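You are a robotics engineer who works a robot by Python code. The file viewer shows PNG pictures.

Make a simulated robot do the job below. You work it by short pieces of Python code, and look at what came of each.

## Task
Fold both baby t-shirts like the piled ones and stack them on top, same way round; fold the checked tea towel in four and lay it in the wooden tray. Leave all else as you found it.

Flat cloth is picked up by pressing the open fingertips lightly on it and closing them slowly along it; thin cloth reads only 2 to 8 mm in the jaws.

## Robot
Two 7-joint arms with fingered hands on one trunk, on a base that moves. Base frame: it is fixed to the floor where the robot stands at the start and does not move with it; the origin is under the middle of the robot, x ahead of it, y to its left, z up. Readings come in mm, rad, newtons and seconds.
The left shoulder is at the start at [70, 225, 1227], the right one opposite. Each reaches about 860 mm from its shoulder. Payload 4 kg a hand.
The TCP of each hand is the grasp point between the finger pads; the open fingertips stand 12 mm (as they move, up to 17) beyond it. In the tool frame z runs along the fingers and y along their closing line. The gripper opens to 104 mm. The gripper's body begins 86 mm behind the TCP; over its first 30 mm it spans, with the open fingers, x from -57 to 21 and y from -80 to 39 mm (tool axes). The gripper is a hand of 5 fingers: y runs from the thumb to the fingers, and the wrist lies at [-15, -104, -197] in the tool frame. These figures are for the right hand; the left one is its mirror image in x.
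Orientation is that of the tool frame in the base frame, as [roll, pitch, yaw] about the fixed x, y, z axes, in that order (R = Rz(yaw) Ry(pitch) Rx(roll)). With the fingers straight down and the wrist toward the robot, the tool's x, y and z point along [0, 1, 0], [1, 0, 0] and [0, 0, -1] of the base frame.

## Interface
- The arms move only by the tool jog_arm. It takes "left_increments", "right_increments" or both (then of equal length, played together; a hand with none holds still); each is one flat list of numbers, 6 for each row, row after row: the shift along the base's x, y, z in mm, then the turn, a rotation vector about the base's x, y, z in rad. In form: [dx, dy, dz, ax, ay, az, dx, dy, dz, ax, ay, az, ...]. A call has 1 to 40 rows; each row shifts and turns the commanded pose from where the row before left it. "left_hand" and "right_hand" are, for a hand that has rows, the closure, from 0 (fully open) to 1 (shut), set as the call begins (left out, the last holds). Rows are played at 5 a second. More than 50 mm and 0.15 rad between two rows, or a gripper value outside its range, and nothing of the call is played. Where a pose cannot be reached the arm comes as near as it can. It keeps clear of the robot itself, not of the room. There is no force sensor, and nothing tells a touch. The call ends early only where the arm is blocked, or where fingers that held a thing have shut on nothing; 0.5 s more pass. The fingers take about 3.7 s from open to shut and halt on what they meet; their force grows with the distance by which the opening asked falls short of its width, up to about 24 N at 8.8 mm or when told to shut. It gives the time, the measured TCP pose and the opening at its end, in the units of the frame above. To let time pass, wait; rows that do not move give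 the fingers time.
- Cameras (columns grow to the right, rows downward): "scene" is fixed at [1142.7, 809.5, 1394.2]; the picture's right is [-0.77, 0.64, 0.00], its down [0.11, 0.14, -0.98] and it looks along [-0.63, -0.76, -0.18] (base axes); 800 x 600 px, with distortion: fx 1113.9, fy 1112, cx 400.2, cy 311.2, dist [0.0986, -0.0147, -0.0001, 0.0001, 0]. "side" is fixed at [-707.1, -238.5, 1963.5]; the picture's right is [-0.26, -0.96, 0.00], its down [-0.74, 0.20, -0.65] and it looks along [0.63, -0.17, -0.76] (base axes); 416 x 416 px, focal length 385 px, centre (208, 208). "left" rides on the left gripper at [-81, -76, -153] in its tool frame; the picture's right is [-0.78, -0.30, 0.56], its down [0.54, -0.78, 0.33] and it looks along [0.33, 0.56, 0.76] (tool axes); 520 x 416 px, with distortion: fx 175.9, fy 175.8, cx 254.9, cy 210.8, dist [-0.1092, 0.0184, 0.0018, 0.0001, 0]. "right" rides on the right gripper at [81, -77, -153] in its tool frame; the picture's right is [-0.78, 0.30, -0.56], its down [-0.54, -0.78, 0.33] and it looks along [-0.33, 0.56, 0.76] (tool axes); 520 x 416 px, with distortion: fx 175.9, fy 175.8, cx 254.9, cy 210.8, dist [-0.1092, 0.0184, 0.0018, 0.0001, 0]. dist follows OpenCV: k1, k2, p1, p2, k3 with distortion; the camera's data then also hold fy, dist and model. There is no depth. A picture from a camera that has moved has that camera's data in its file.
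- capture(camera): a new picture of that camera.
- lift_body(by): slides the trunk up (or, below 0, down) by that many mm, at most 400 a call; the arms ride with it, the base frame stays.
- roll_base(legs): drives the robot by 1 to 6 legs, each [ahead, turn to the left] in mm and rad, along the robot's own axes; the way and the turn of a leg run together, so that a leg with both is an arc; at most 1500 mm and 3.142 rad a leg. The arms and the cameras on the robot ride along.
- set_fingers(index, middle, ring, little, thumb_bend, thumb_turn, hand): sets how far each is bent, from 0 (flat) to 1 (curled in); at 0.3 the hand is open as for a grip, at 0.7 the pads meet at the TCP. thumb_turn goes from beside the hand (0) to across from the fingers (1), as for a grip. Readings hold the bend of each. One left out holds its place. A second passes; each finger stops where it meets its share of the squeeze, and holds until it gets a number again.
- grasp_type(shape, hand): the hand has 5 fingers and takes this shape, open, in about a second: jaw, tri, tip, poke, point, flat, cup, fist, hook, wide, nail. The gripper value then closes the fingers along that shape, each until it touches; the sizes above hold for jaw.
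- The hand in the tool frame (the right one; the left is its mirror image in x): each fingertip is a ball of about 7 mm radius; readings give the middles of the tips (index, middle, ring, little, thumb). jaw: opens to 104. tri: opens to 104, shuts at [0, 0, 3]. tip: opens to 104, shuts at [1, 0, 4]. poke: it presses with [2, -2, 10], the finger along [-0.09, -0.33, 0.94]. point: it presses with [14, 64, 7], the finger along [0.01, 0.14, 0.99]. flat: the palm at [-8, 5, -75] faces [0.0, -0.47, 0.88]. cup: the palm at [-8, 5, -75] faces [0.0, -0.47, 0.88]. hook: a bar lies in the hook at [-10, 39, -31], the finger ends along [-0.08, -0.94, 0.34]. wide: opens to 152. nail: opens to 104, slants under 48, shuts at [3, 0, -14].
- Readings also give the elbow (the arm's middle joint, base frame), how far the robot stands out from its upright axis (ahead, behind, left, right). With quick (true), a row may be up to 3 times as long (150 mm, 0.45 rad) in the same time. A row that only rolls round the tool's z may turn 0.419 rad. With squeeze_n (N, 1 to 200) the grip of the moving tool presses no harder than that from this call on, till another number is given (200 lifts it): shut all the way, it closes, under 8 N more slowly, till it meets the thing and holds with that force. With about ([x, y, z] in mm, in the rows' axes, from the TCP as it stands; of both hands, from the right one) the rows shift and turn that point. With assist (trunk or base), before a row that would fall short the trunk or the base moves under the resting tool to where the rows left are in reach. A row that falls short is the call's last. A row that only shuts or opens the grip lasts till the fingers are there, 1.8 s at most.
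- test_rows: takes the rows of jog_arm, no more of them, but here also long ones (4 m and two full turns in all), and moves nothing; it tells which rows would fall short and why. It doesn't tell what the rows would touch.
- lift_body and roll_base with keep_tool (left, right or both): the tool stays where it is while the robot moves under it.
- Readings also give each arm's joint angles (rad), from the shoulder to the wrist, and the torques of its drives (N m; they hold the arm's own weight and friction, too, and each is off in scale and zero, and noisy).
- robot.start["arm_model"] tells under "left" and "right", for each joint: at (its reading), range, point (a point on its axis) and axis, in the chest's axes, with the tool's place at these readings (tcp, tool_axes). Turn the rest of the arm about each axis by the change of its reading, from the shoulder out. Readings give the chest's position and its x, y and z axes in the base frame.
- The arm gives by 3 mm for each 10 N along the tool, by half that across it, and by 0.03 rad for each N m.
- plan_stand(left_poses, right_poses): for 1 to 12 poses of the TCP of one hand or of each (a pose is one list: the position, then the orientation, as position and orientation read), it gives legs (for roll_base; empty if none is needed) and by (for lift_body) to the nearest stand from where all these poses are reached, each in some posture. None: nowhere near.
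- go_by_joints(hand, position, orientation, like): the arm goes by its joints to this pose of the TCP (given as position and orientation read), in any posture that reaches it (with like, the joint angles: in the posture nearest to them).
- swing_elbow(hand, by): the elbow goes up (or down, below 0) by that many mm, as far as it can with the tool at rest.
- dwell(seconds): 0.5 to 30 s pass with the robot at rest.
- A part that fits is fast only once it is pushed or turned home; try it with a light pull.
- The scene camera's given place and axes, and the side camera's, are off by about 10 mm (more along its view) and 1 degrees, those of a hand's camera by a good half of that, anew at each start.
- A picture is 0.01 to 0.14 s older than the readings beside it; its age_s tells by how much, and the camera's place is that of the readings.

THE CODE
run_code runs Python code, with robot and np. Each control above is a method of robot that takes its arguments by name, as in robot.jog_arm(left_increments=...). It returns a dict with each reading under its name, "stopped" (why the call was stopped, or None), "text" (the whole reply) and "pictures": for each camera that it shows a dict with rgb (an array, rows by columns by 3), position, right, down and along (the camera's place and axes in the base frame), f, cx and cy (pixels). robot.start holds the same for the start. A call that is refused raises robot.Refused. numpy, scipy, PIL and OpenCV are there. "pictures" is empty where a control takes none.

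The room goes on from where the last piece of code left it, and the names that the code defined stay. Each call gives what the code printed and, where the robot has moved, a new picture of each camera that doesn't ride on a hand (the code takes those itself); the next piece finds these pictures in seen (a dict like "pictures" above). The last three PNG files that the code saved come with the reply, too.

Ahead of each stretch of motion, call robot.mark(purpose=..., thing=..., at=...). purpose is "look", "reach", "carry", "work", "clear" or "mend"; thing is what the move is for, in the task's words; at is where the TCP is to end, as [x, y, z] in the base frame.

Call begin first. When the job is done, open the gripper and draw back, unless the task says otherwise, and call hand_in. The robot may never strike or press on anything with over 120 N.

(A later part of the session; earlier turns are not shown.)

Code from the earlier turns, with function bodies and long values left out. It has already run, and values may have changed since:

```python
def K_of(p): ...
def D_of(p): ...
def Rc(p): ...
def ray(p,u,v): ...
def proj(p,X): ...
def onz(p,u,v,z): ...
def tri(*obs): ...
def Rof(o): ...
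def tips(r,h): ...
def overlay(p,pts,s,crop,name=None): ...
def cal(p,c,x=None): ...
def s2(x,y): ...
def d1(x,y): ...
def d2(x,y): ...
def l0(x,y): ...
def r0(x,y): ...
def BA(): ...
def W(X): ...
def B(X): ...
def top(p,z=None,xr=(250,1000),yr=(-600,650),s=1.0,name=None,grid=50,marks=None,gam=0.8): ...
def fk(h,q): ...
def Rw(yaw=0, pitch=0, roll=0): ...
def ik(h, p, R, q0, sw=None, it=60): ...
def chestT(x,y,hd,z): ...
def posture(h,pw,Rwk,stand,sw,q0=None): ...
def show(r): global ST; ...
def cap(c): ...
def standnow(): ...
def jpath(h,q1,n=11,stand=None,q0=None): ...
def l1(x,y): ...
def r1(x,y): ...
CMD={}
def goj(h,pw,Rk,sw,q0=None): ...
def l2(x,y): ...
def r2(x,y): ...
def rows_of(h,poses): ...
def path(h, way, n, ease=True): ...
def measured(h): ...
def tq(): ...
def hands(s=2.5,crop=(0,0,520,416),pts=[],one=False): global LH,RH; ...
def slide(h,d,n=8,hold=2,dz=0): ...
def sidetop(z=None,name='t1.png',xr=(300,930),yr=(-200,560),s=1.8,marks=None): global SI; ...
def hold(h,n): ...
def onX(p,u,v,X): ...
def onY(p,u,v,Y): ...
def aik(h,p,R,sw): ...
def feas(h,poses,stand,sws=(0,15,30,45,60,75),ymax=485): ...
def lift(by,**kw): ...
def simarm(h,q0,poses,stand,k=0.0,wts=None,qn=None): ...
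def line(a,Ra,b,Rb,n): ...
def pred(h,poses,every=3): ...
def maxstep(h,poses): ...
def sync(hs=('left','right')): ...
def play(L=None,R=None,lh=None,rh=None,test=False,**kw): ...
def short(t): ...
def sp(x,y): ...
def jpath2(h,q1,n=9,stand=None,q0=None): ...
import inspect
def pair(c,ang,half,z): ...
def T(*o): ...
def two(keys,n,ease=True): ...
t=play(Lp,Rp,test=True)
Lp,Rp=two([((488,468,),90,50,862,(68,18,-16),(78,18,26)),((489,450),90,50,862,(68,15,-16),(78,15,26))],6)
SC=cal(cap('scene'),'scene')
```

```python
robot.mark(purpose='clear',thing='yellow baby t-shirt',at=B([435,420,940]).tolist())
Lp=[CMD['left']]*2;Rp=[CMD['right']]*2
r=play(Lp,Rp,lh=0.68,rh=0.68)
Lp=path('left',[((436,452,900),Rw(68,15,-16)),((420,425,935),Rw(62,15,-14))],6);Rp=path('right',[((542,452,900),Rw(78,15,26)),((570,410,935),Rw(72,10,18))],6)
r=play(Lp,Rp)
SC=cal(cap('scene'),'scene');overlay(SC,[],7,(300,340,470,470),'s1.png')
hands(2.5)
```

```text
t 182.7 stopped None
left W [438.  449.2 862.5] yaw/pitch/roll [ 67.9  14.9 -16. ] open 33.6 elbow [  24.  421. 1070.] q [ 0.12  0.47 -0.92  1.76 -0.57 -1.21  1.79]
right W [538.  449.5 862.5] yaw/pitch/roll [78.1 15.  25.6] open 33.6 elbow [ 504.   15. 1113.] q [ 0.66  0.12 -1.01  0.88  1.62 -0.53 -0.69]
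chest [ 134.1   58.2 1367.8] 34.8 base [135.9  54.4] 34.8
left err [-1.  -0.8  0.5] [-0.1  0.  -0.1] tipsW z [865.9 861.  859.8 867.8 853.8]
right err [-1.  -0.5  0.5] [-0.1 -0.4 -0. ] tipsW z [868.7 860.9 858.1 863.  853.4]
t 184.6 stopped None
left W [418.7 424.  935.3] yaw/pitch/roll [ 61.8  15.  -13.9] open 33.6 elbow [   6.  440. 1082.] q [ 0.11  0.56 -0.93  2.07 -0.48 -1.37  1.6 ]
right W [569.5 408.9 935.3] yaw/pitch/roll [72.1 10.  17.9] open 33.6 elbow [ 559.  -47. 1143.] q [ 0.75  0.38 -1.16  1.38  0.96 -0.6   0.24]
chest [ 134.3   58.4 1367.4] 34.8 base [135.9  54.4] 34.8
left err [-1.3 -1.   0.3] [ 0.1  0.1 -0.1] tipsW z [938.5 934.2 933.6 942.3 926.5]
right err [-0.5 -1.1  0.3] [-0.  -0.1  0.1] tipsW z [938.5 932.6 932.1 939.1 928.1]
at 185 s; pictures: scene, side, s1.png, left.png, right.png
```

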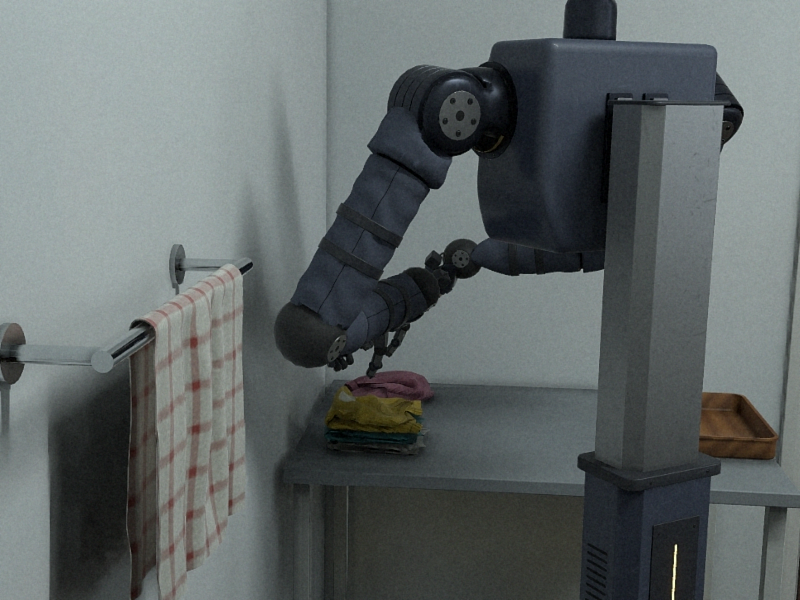

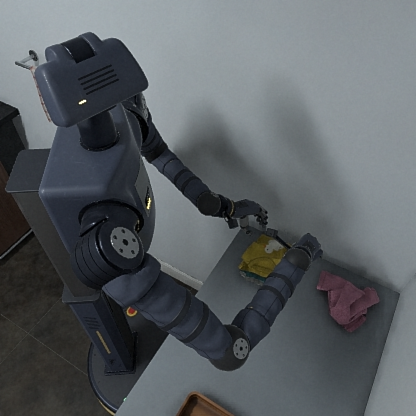

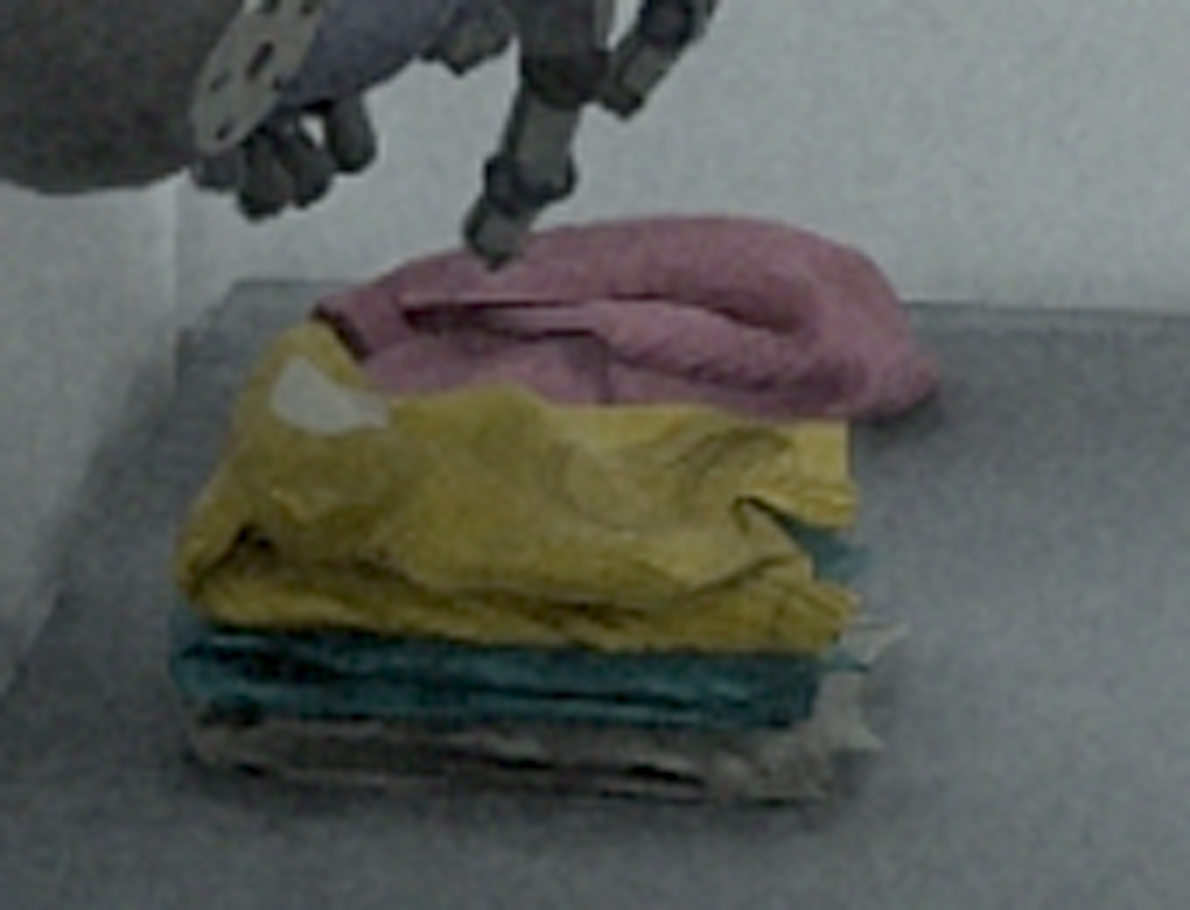

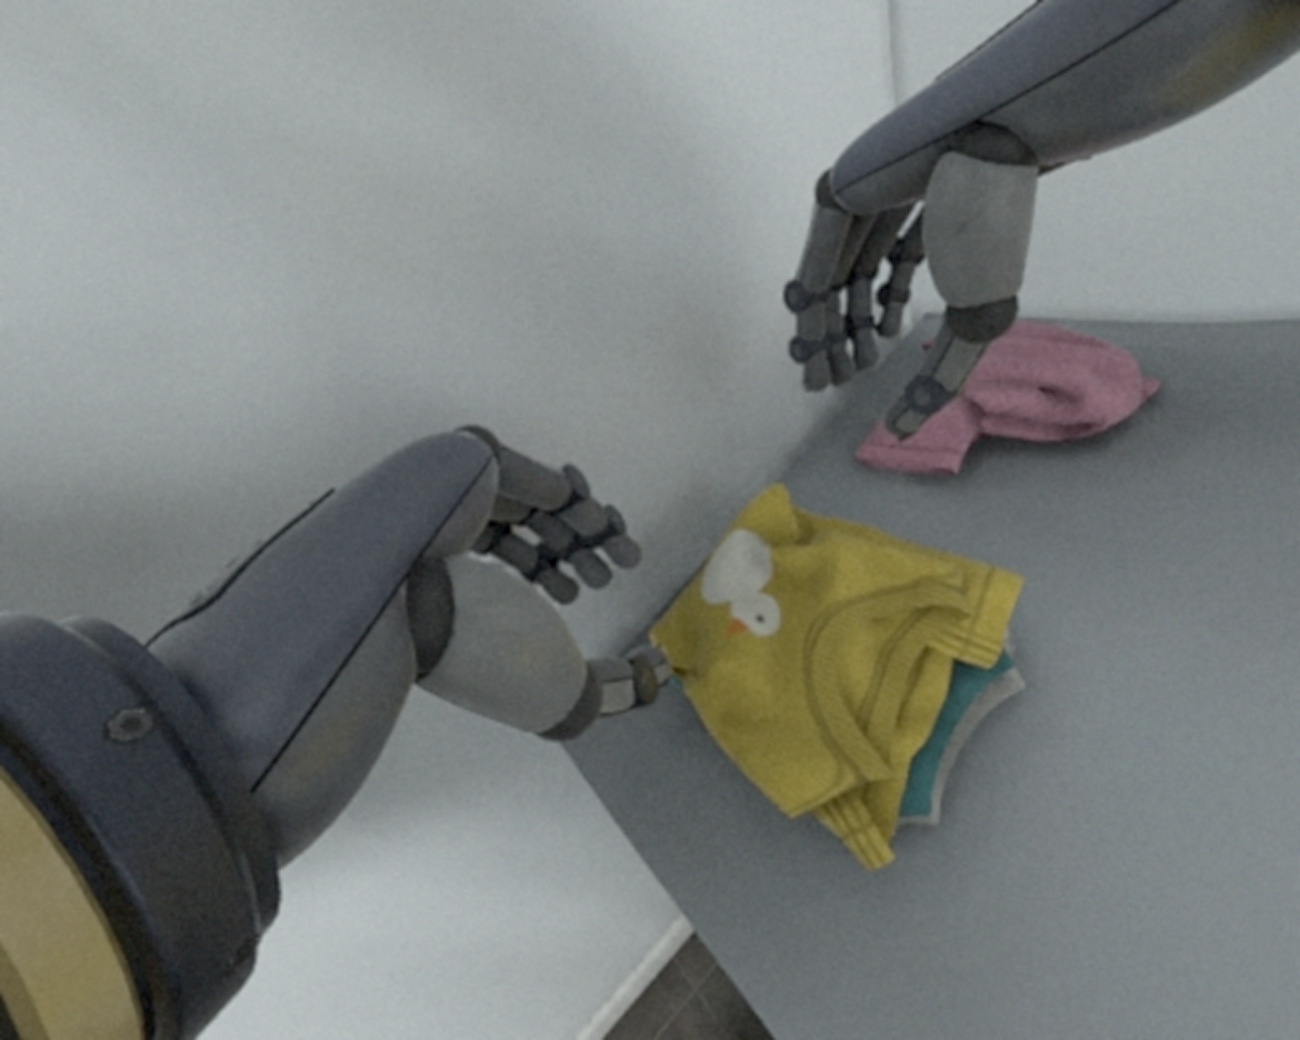

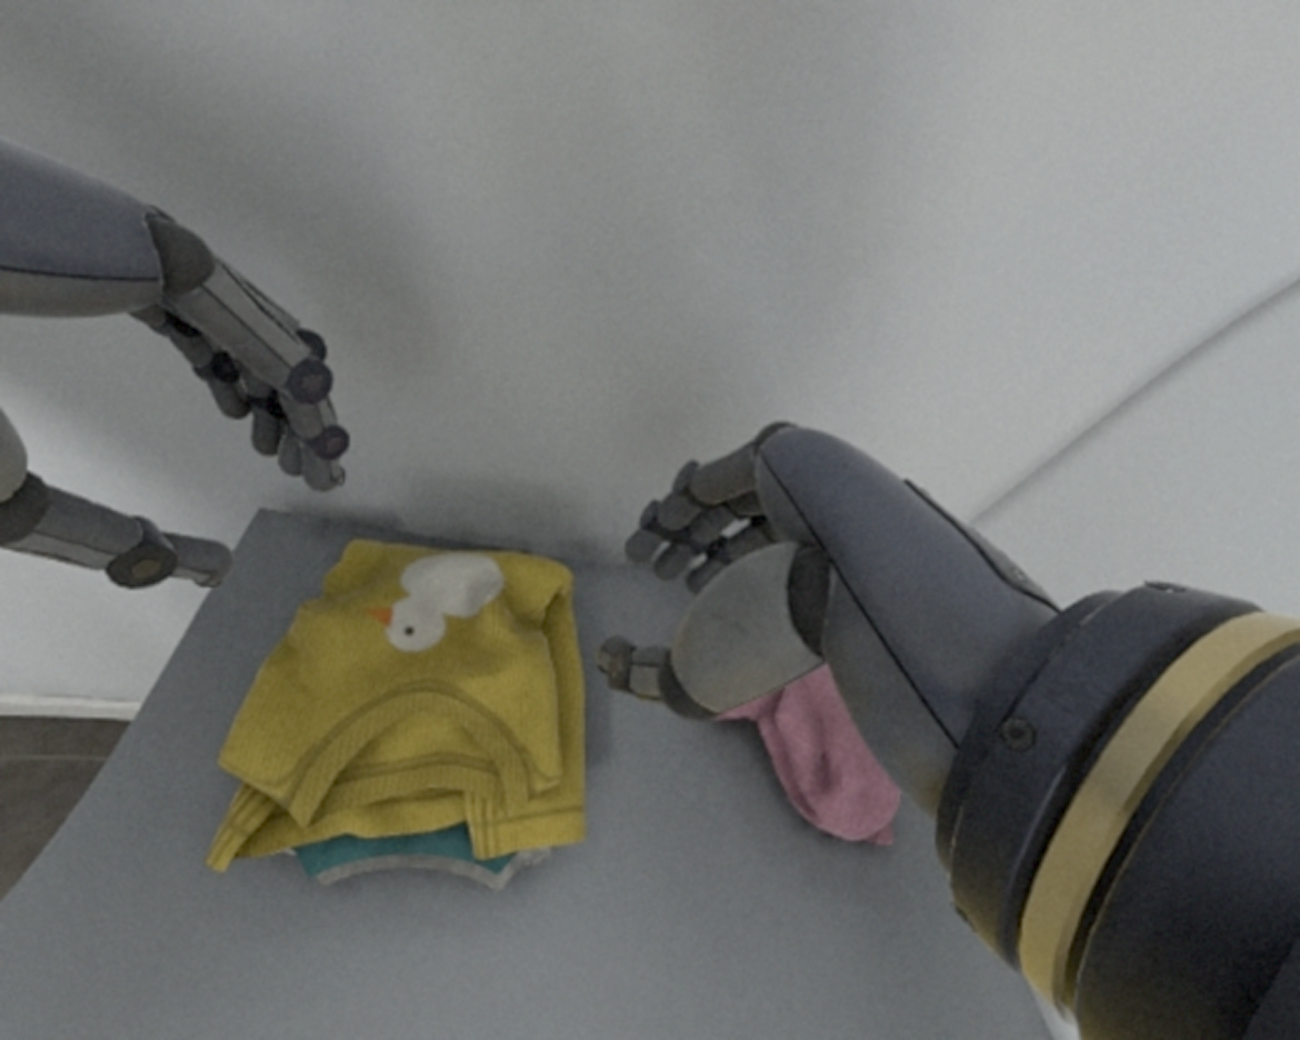

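```python
top(LH,838,xr=(380,600),yr=(280,520),s=4,name='t1.png');top(RH,838,xr=(380,600),yr=(280,520),s=4,name='t2.png')
for n,a,b in [('foldN',(652,636),(352,541)),('foldF',(778,486),(570,570)),('shN',(790,815),(220,765)),('shF',(965,568),(562,778)),('colN',(890,777),(303,825)),('colF',(973,612),(524,822)),('hemN',(878,868),(215,868)),('hemF',(1023,580),(586,838)),('flapF',(990,668),(478,858)),('eye',(759,619),(409,631))]:
    print(n,T((LH,a[0]/2.5,a[1]/2.5),(RH,b[0]/2.5,b[1]/2.5)))
overlay(RH,[],8,(70,205,250,365),'s2.png');None
```

```text
foldN (array([426.4, 472.4, 846.7]), [0.9, 0.9])
foldF (array([555.3, 469.2, 857.8]), [0.5, 0.5])
shN (array([405.4, 352.3, 838.5]), [0.7, 0.7])
shF (array([559.5, 353.5, 839.9]), [1.4, 1.4])
colN (array([446.3, 330.4, 836.7]), [0.3, 0.3])
colF (array([542.7, 337.5, 830.5]), [2.0, 2.0])
hemN (array([413.9, 314.9, 824.1]), [0.6, 0.6])
hemF (array([575.9, 328. , 825.4]), [0.4, 0.4])
flapF (array([523.2, 320.8, 820.2]), [0.5, 0.5])
eye (array([471.7, 421.5, 849.9]), [0.4, 0.4])
at 185 s; pictures: t1.png, t2.png, s2.png
```

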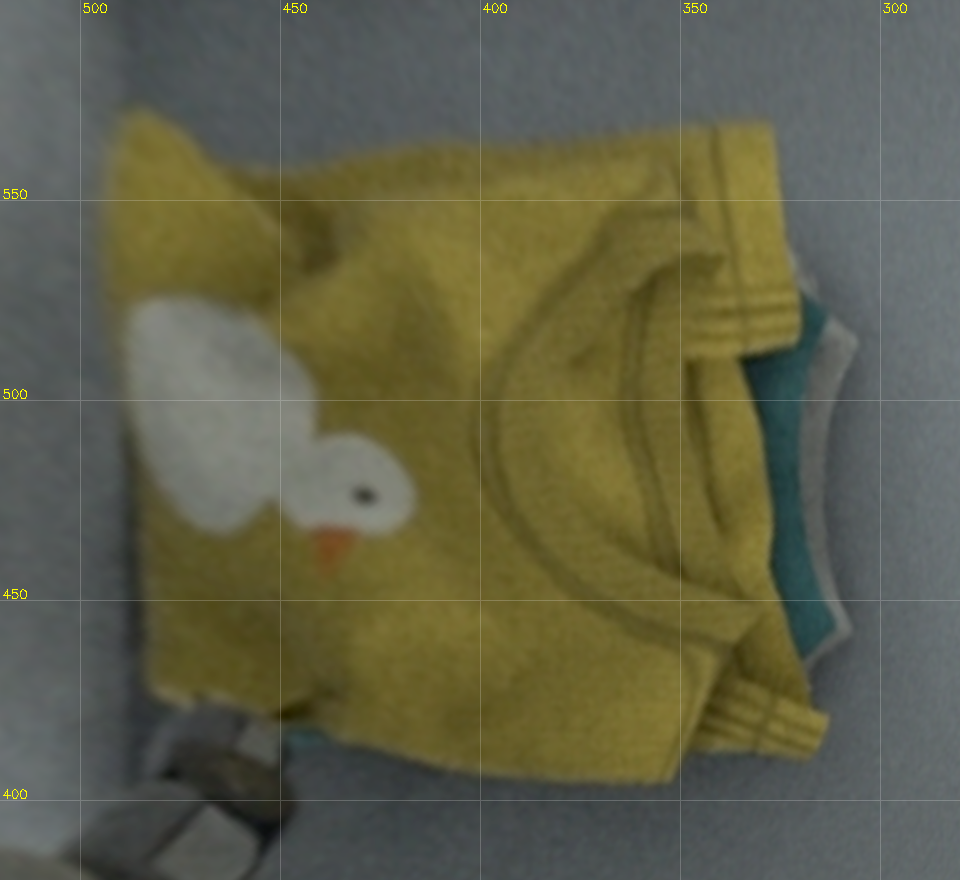

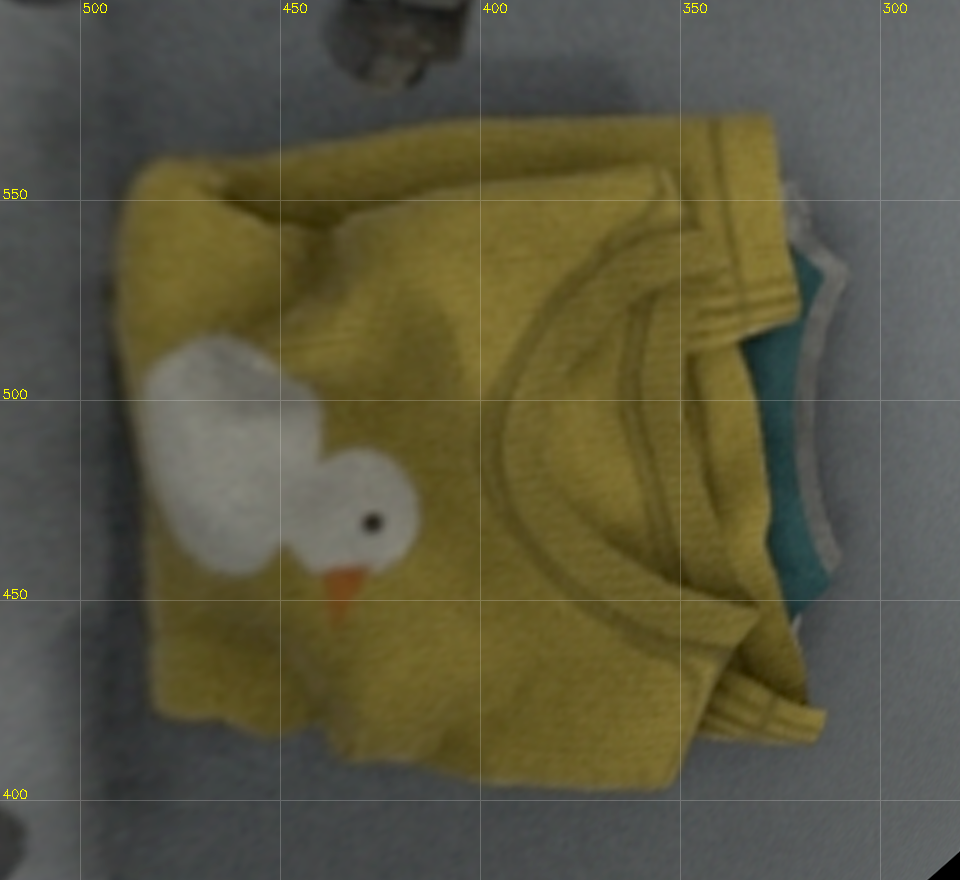

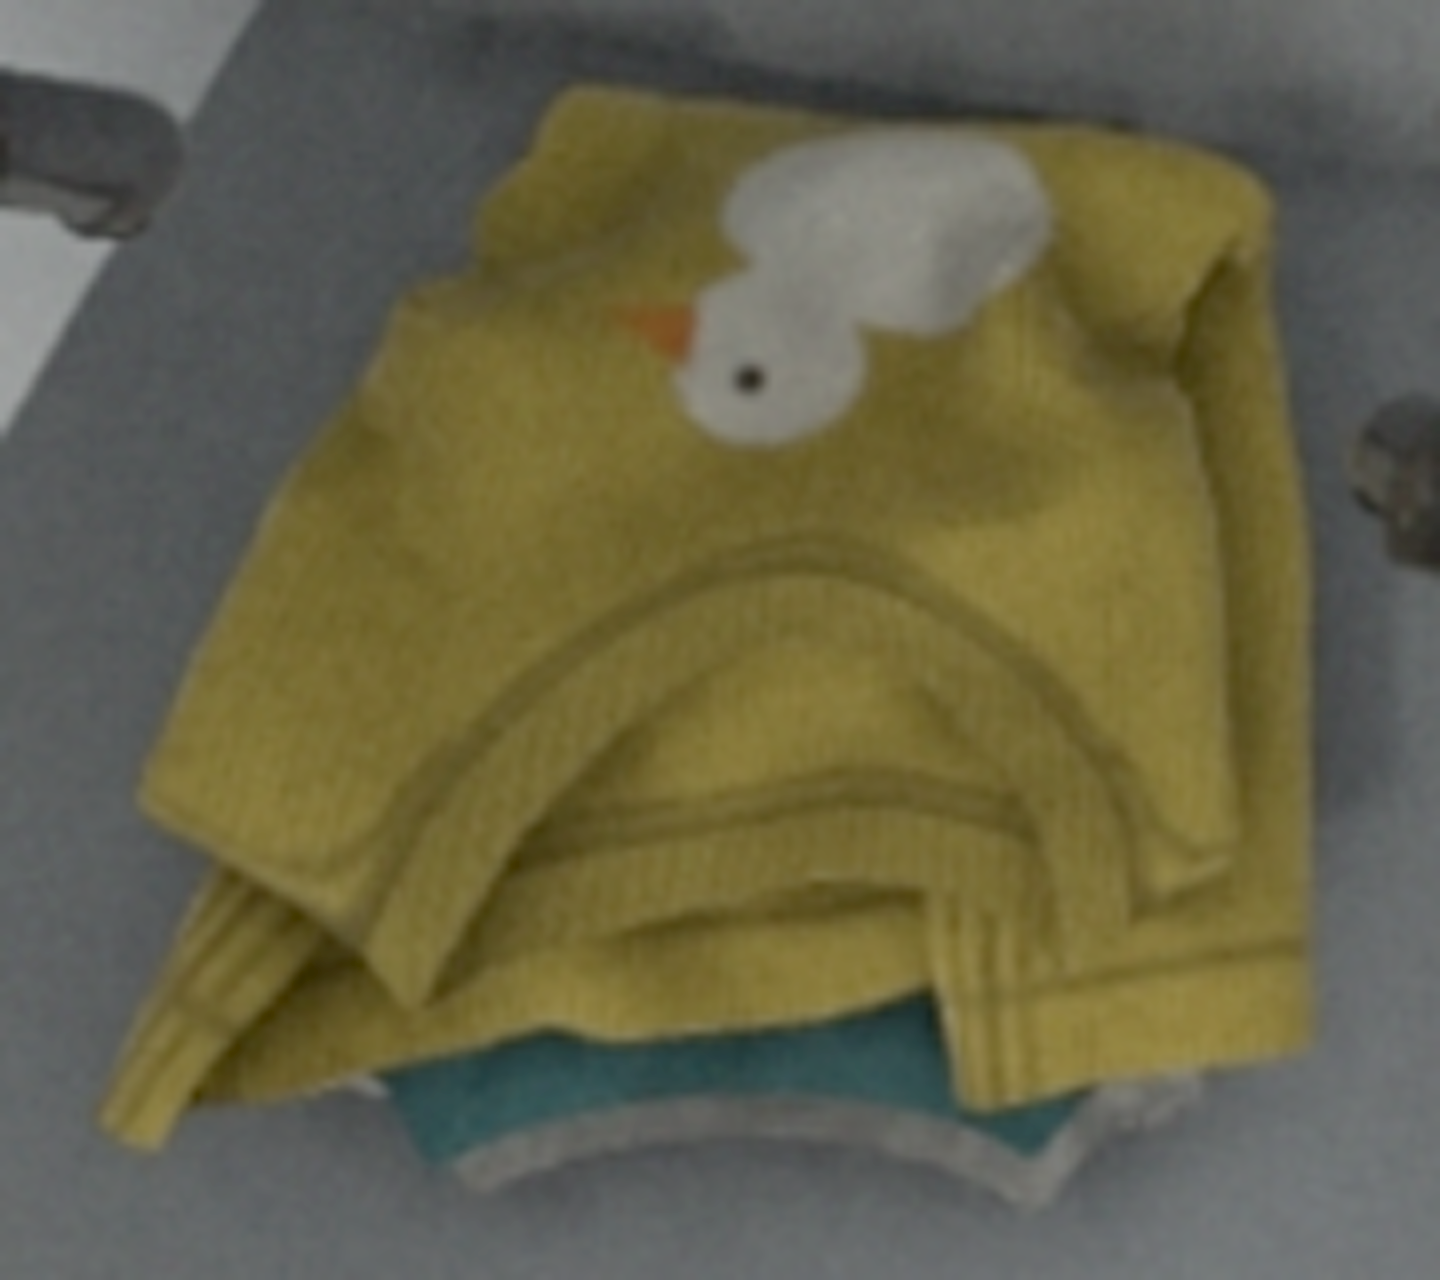

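```python
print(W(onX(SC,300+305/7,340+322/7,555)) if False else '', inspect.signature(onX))
overlay(LH,[],12,(300,290,380,360),'s2.png')
for n,a,b in [('stripIn',(893,855),(226,866)),('stripOut',(873,868),(208,862)),('strip2in',(862,805),(270,800)),('strip2out',(818,815),(243,790))]:
    print(n,T((LH,a[0]/2.5,a[1]/2.5),(RH,b[0]/2.5,b[1]/2.5)))
for ypr in[(5,0,10),(15,0,12),(15,10,15)]:
    Lp=path('left',[((415,326,875),Rw(*ypr))],10);pred('left',Lp,5);print(maxstep('left',Lp))
Rp=path('right',[((537,448,885),Rw(78,12,12)),((535,461,858),None),((535,472,847),None)],10);pred('right',Rp,5)
overlay(SC,[],14,(380,395,440,455),'s1.png');None
```

```text
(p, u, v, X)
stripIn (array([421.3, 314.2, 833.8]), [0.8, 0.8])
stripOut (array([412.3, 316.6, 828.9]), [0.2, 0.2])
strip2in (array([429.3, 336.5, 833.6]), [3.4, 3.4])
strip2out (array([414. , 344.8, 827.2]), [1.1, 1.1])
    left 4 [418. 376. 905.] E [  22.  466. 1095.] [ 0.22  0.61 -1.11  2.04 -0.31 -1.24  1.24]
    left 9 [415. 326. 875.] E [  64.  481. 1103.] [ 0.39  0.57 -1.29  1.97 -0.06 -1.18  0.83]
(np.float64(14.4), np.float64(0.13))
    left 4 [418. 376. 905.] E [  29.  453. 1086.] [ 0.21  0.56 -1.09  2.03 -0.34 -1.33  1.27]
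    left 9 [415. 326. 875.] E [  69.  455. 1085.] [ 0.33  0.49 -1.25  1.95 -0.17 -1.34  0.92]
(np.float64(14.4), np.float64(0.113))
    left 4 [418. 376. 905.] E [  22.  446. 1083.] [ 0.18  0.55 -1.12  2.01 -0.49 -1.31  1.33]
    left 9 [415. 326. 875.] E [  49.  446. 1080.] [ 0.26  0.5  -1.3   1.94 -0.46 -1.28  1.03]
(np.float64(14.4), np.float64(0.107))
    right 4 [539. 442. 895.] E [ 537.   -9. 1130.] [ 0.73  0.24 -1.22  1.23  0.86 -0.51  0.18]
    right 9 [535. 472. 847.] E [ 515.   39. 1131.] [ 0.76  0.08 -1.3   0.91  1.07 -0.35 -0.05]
at 185 s; pictures: s2.png, s1.png
```

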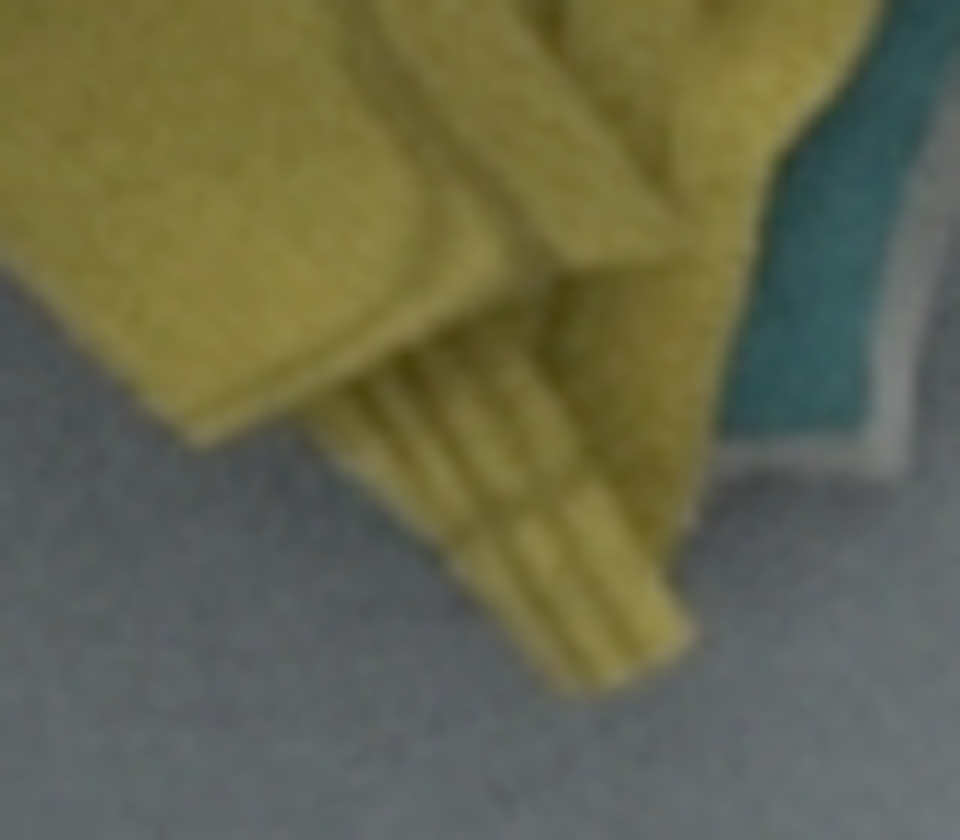

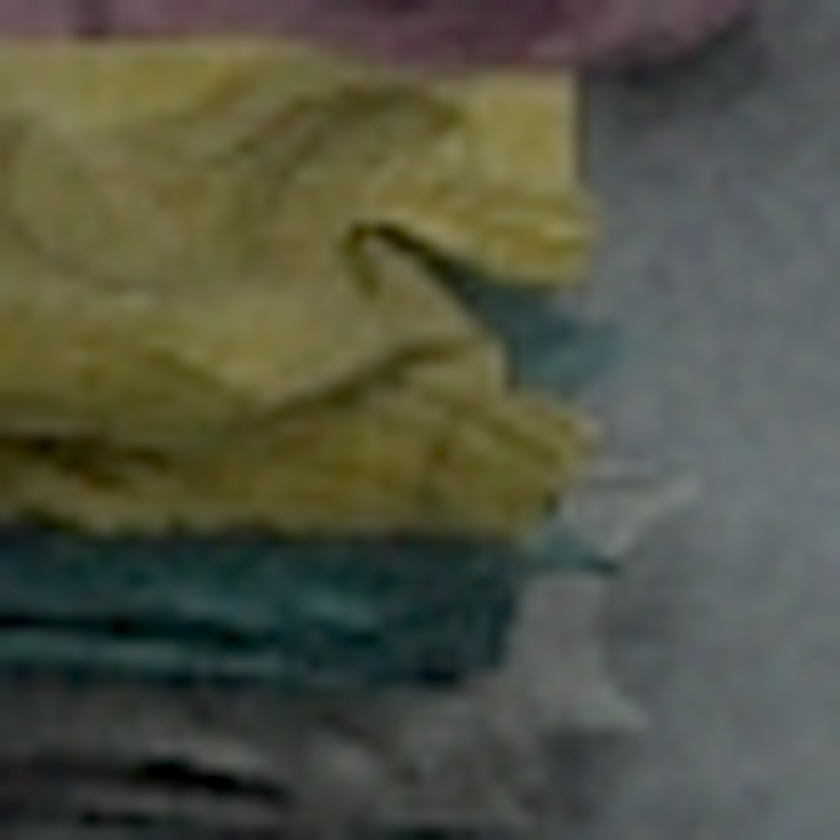

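```python
robot.mark(purpose='work',thing='yellow baby t-shirt',at=B([448,313,835]).tolist())
RB=Rw(70,8,-3)
Lp=path('left',[((392,335,885),Rw(66,10,-8)),((390,313,838),RB)],11)
Rp=path('right',[((537,447,888),Rw(78,12,12)),((535,461,860),None),((535,472,848),None)],11)
L2=[(np.array([390+6*i,313-0.1*i,838-0.3*i]),RB) for i in range(1,11)]
pred('left',Lp+L2,5)
t=play(Lp+L2,Rp,test=True)
if 'every row is in reach' in t:
    r=play(Lp,Rp,lh=0.95,rh=0.95)
    hands(4,crop=(190,150,400,330),one=True)
    SC=cal(cap('scene'),'scene');overlay(SC,[],7,(300,340,470,470),'s1.png')
```

```text
left 4 [397. 359. 907.] E [  15.  391. 1059.] [ 0.04  0.41 -1.03  2.02 -0.61 -1.53  1.62]
    left 9 [390. 316. 847.] E [  40.  341. 1043.] [ 0.01  0.24 -1.07  1.78 -0.67 -1.6   1.68]
    left 14 [414. 313. 837.] E [  65.  331. 1040.] [ 0.06  0.17 -1.06  1.67 -0.65 -1.59  1.68]
    left 19 [444. 312. 835.] E [  93.  324. 1041.] [ 0.11  0.1  -1.04  1.58 -0.64 -1.57  1.67]
    left 20 [450. 312. 835.] E [  98.  323. 1041.] [ 0.13  0.09 -1.04  1.56 -0.63 -1.57  1.67]
every row is in reach
left fingertips at the last pose, as now bent (base frame): [[-97.0, -561.0, 835.0], [-82.0, -554.0, 834.0], [-66.0, -547.0, 836.0], [-52.0, -540.0, 849.0], [-112.0, -514.0, 829.0]]
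right fingertips at the last pose, as now bent (base frame): [[-32.0, -727.0, 851.0], [-46.0, -736.0, 848.0], [-61.0, -746.0, 848.0], [-74.0, -754.0, 857.0], [-63.0, -690.0, 841.0]]
t 187.2 stopped None
left W [388.9 311.8 838.9] yaw/pitch/roll [70.1  7.9 -3.2] open 6.3 elbow [  43.  336. 1042.] q [ 0.01  0.22 -1.07  1.75 -0.67 -1.6   1.7 ]
right W [534.6 470.8 848.8] yaw/pitch/roll [78.1 12.1 11.9] open 5.2 elbow [ 514.   36. 1131.] q [ 0.75  0.09 -1.29  0.92  1.06 -0.36 -0.05]
chest [ 134.1   58.  1368.1] 34.8 base [135.9  54.4] 34.8
left err [-1.1 -1.2  0.9] [-0.1 -0.1  0.1] tipsW z [836.8 836.  839.3 850.5 834.5]
right err [-0.4 -1.2  0.8] [ 0.1 -0.1  0.1] tipsW z [848.3 845.  845.  854.5 843.9]
at 187 s; pictures: scene, side, hands.png, s1.png
```

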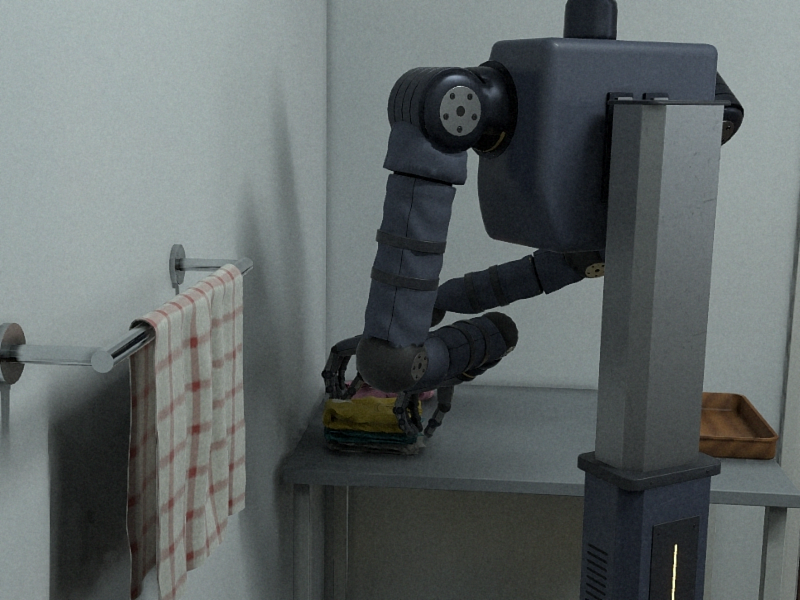

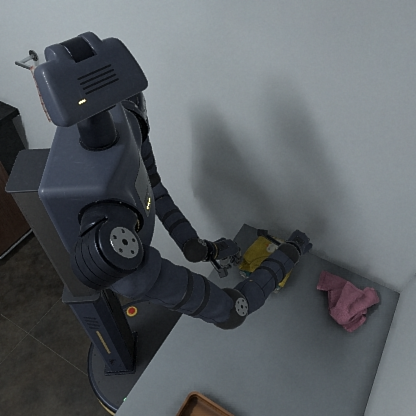

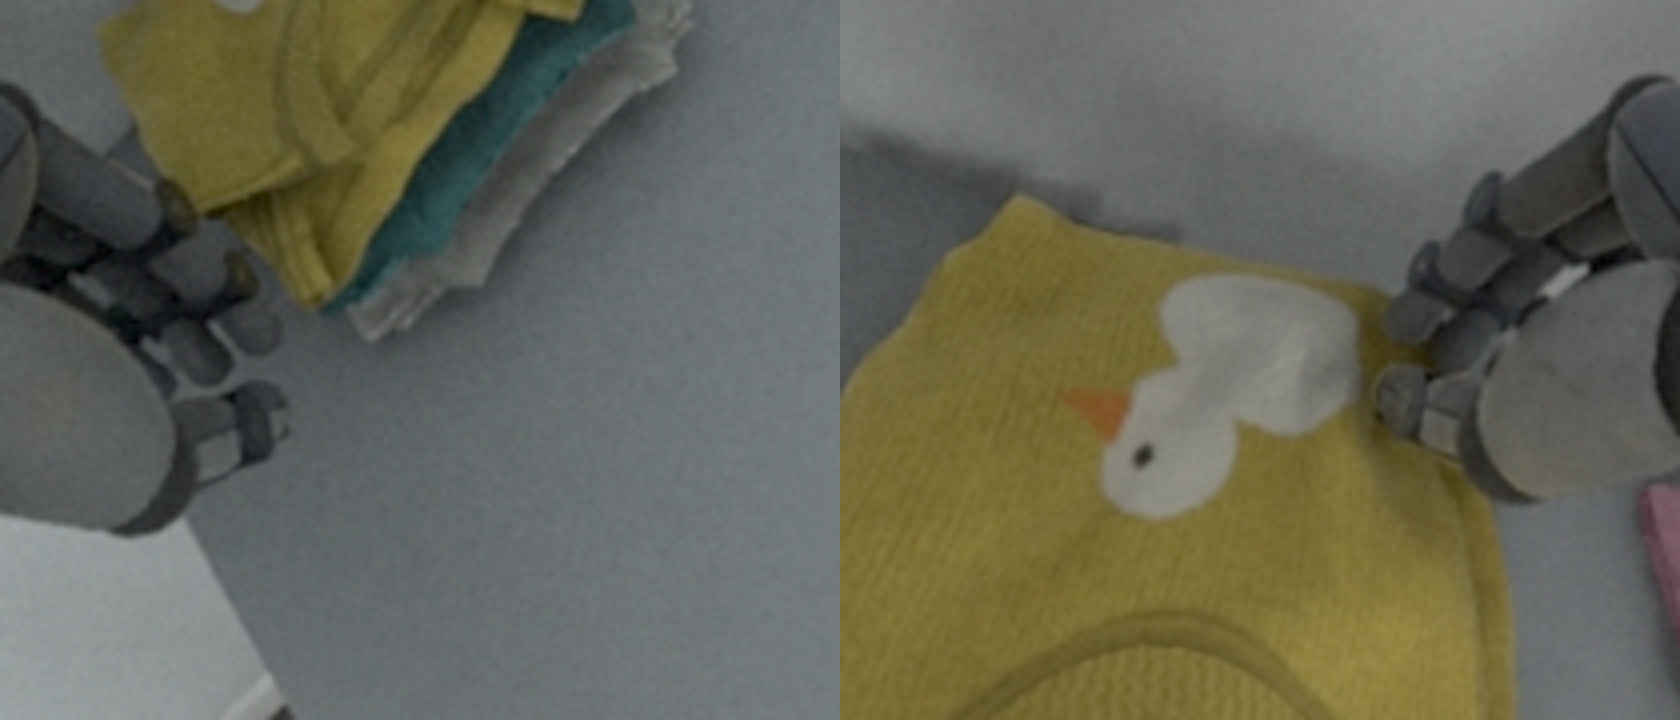

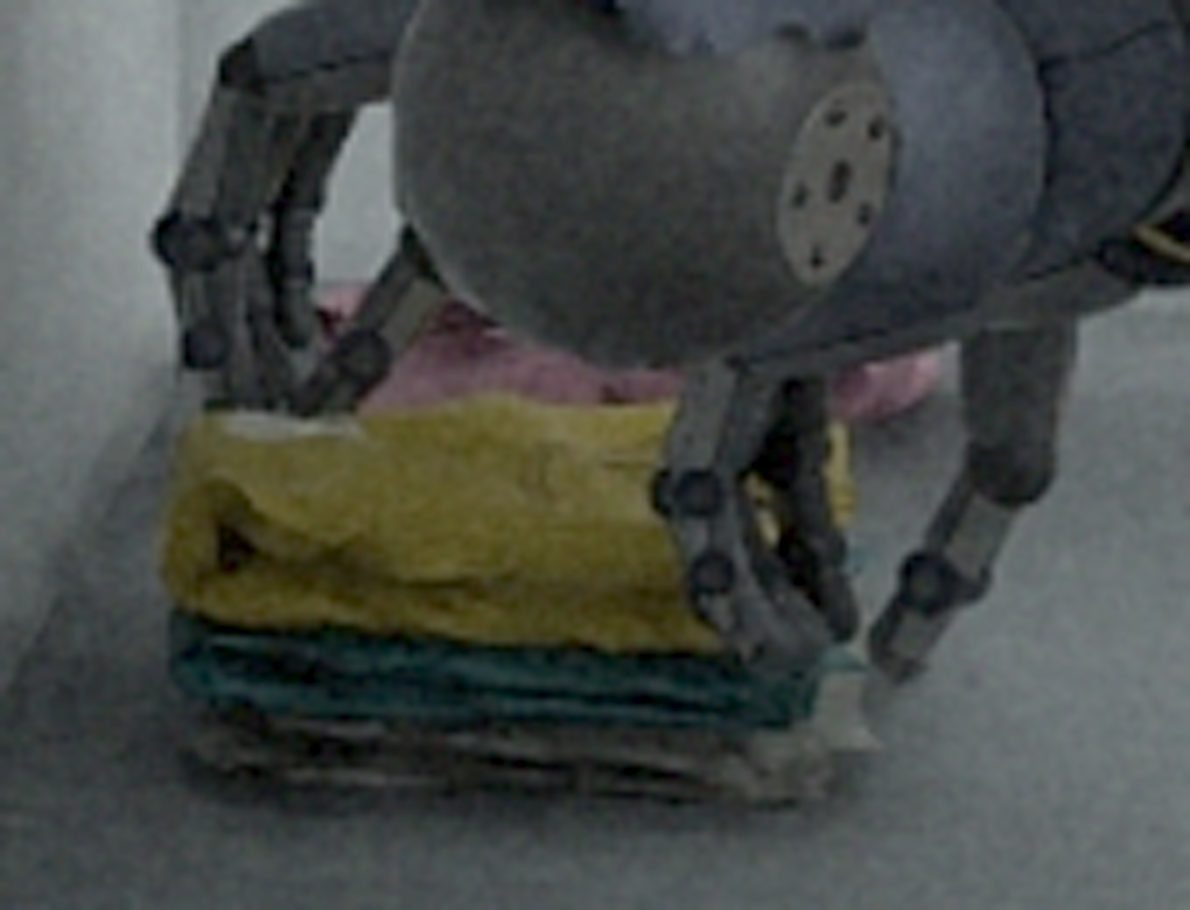

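```python
L2=path('left',[((398,316,833),RB),((425,316,833),RB),((450,316,832),RB)],10)
r=play(L2)
hands(4,crop=(190,150,400,330),one=True)
SC=cal(cap('scene'),'scene');overlay(SC,[],7,(300,340,470,470),'s1.png');None
```

```text
t 189.7 stopped None
left W [449.2 315.2 833. ] yaw/pitch/roll [70.   7.9 -3.2] open 6.3 elbow [  98.  326. 1042.] q [ 0.13  0.1  -1.04  1.56 -0.62 -1.56  1.68]
right W [534.5 470.6 848.7] yaw/pitch/roll [78.1 12.1 11.9] open 5.9 elbow [ 514.   36. 1130.] q [ 0.75  0.09 -1.29  0.92  1.05 -0.36 -0.05]
chest [ 134.1   58.  1367.9] 34.8 base [135.9  54.4] 34.8
left err [-0.8 -0.8  1. ] [-0.1 -0.1 -0. ] tipsW z [830.9 830.1 833.4 844.6 828.6]
right err [-0.5 -1.4  0.7] [ 0.1 -0.1  0.1] tipsW z [848.2 843.9 844.9 854.4 843.8]
at 190 s; pictures: scene, side, hands.png, s1.png
```

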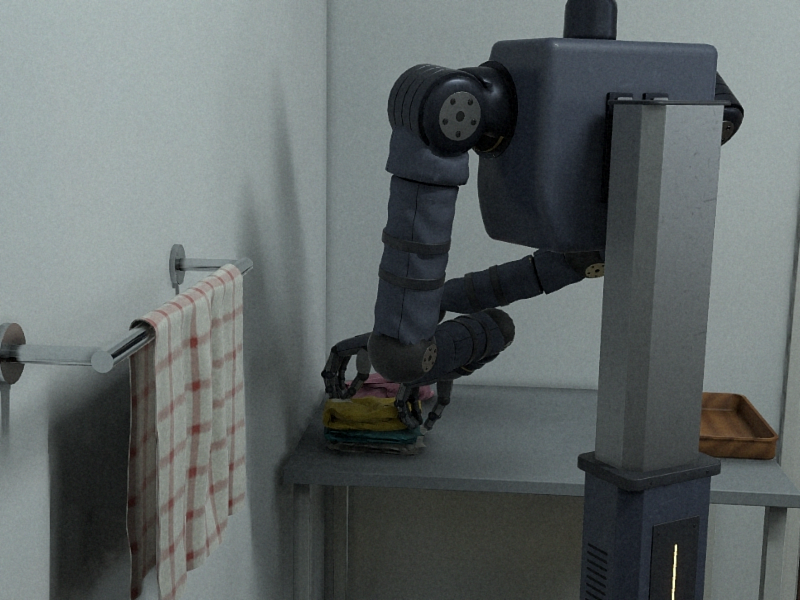

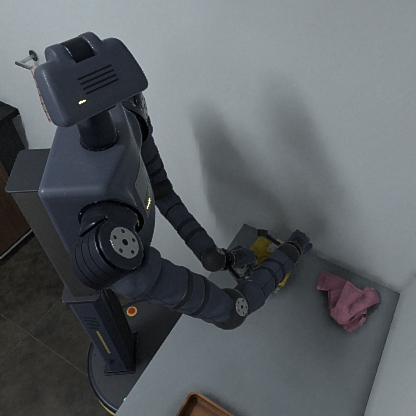

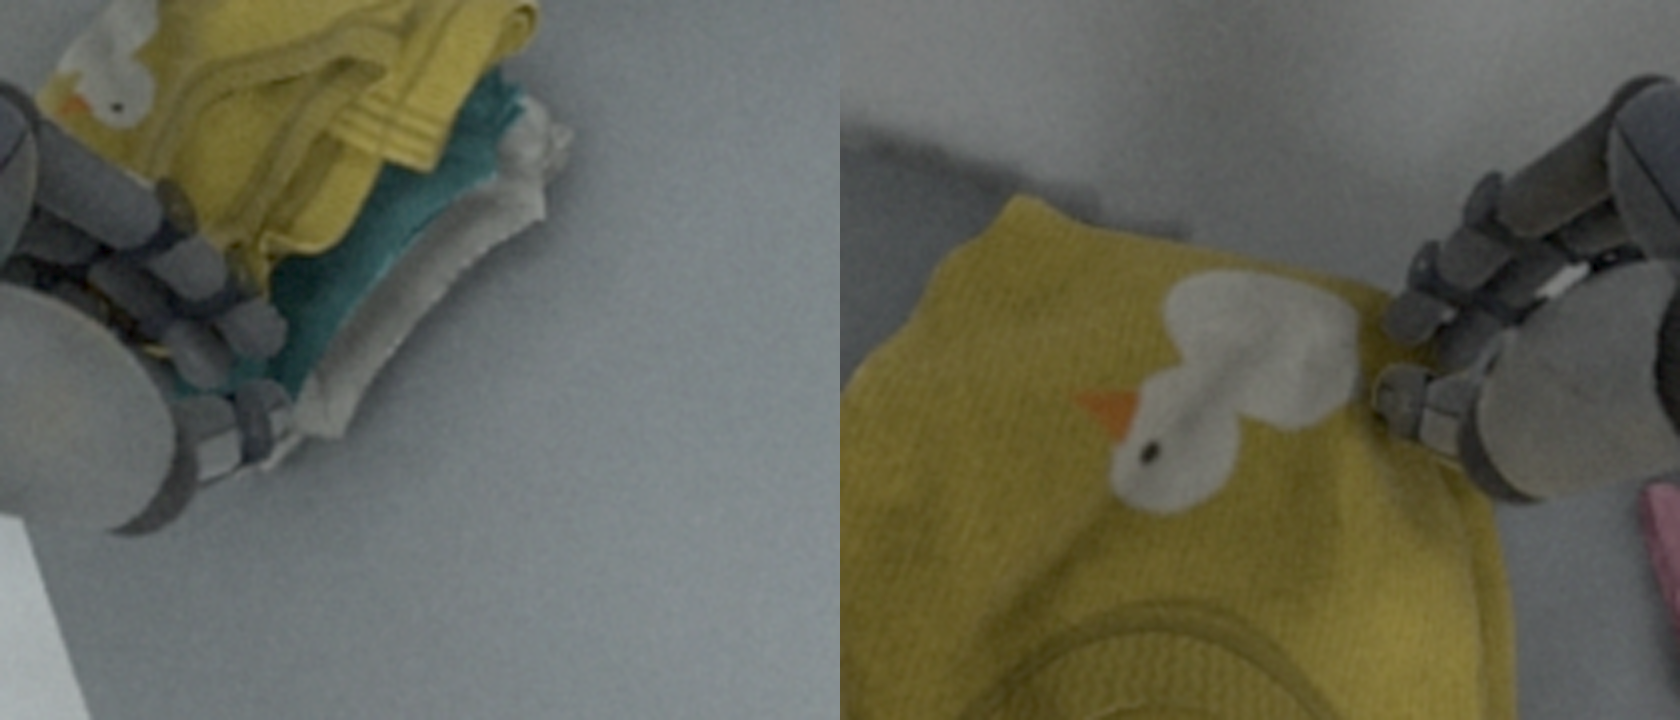

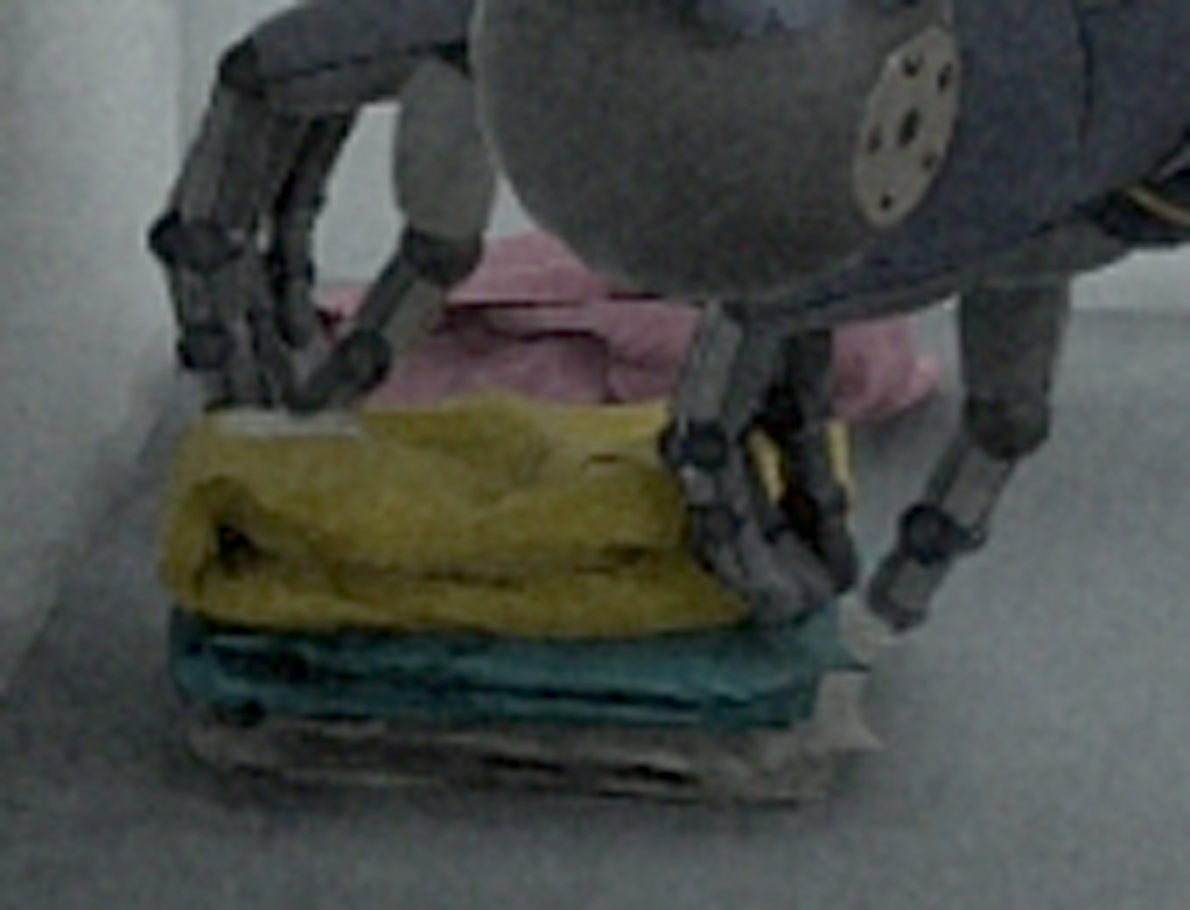

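```python
robot.mark(purpose='clear',thing='yellow baby t-shirt',at=B([440,330,930]).tolist())
Lp=path('left',[((451,306,855),RB),((440,330,930),Rw(55,8,-8))],8)
Rp=path('right',[((536,472,880),None),((600,400,935),Rw(68,8,12))],8)
r=play(Lp,Rp)
hands(2.5)
top(RH,838,xr=(380,600),yr=(280,520),s=4,name='t2.png')
SC=cal(cap('scene'),'scene');overlay(SC,[],7,(300,340,470,470),'s1.png');overlay(LH,[],5,(230,160,460,380),'left.png');None
```

```text
t 191.9 stopped None
left W [439.  329.2 930.7] yaw/pitch/roll [54.9  8.2 -8.1] open 6.3 elbow [  57.  387. 1054.] q [ 0.14  0.33 -1.03  2.02 -0.47 -1.54  1.41]
right W [599.3 399.2 935.6] yaw/pitch/roll [67.9  8.2 11.9] open 5.9 elbow [ 560.  -48. 1144.] q [ 0.75  0.38 -1.13  1.4   0.74 -0.69  0.39]
chest [ 134.3   58.3 1367.6] 34.8 base [135.9  54.4] 34.8
left err [-1.  -0.8  0.7] [ 0.1 -0.2 -0.1] tipsW z [929.2 926.9 928.8 938.6 926.3]
right err [-0.7 -0.8  0.6] [ 0.2 -0.1 -0.1] tipsW z [934.5 930.1 931.1 940.4 931.4]
at 192 s; pictures: scene, side, t2.png, s1.png, left.png
```

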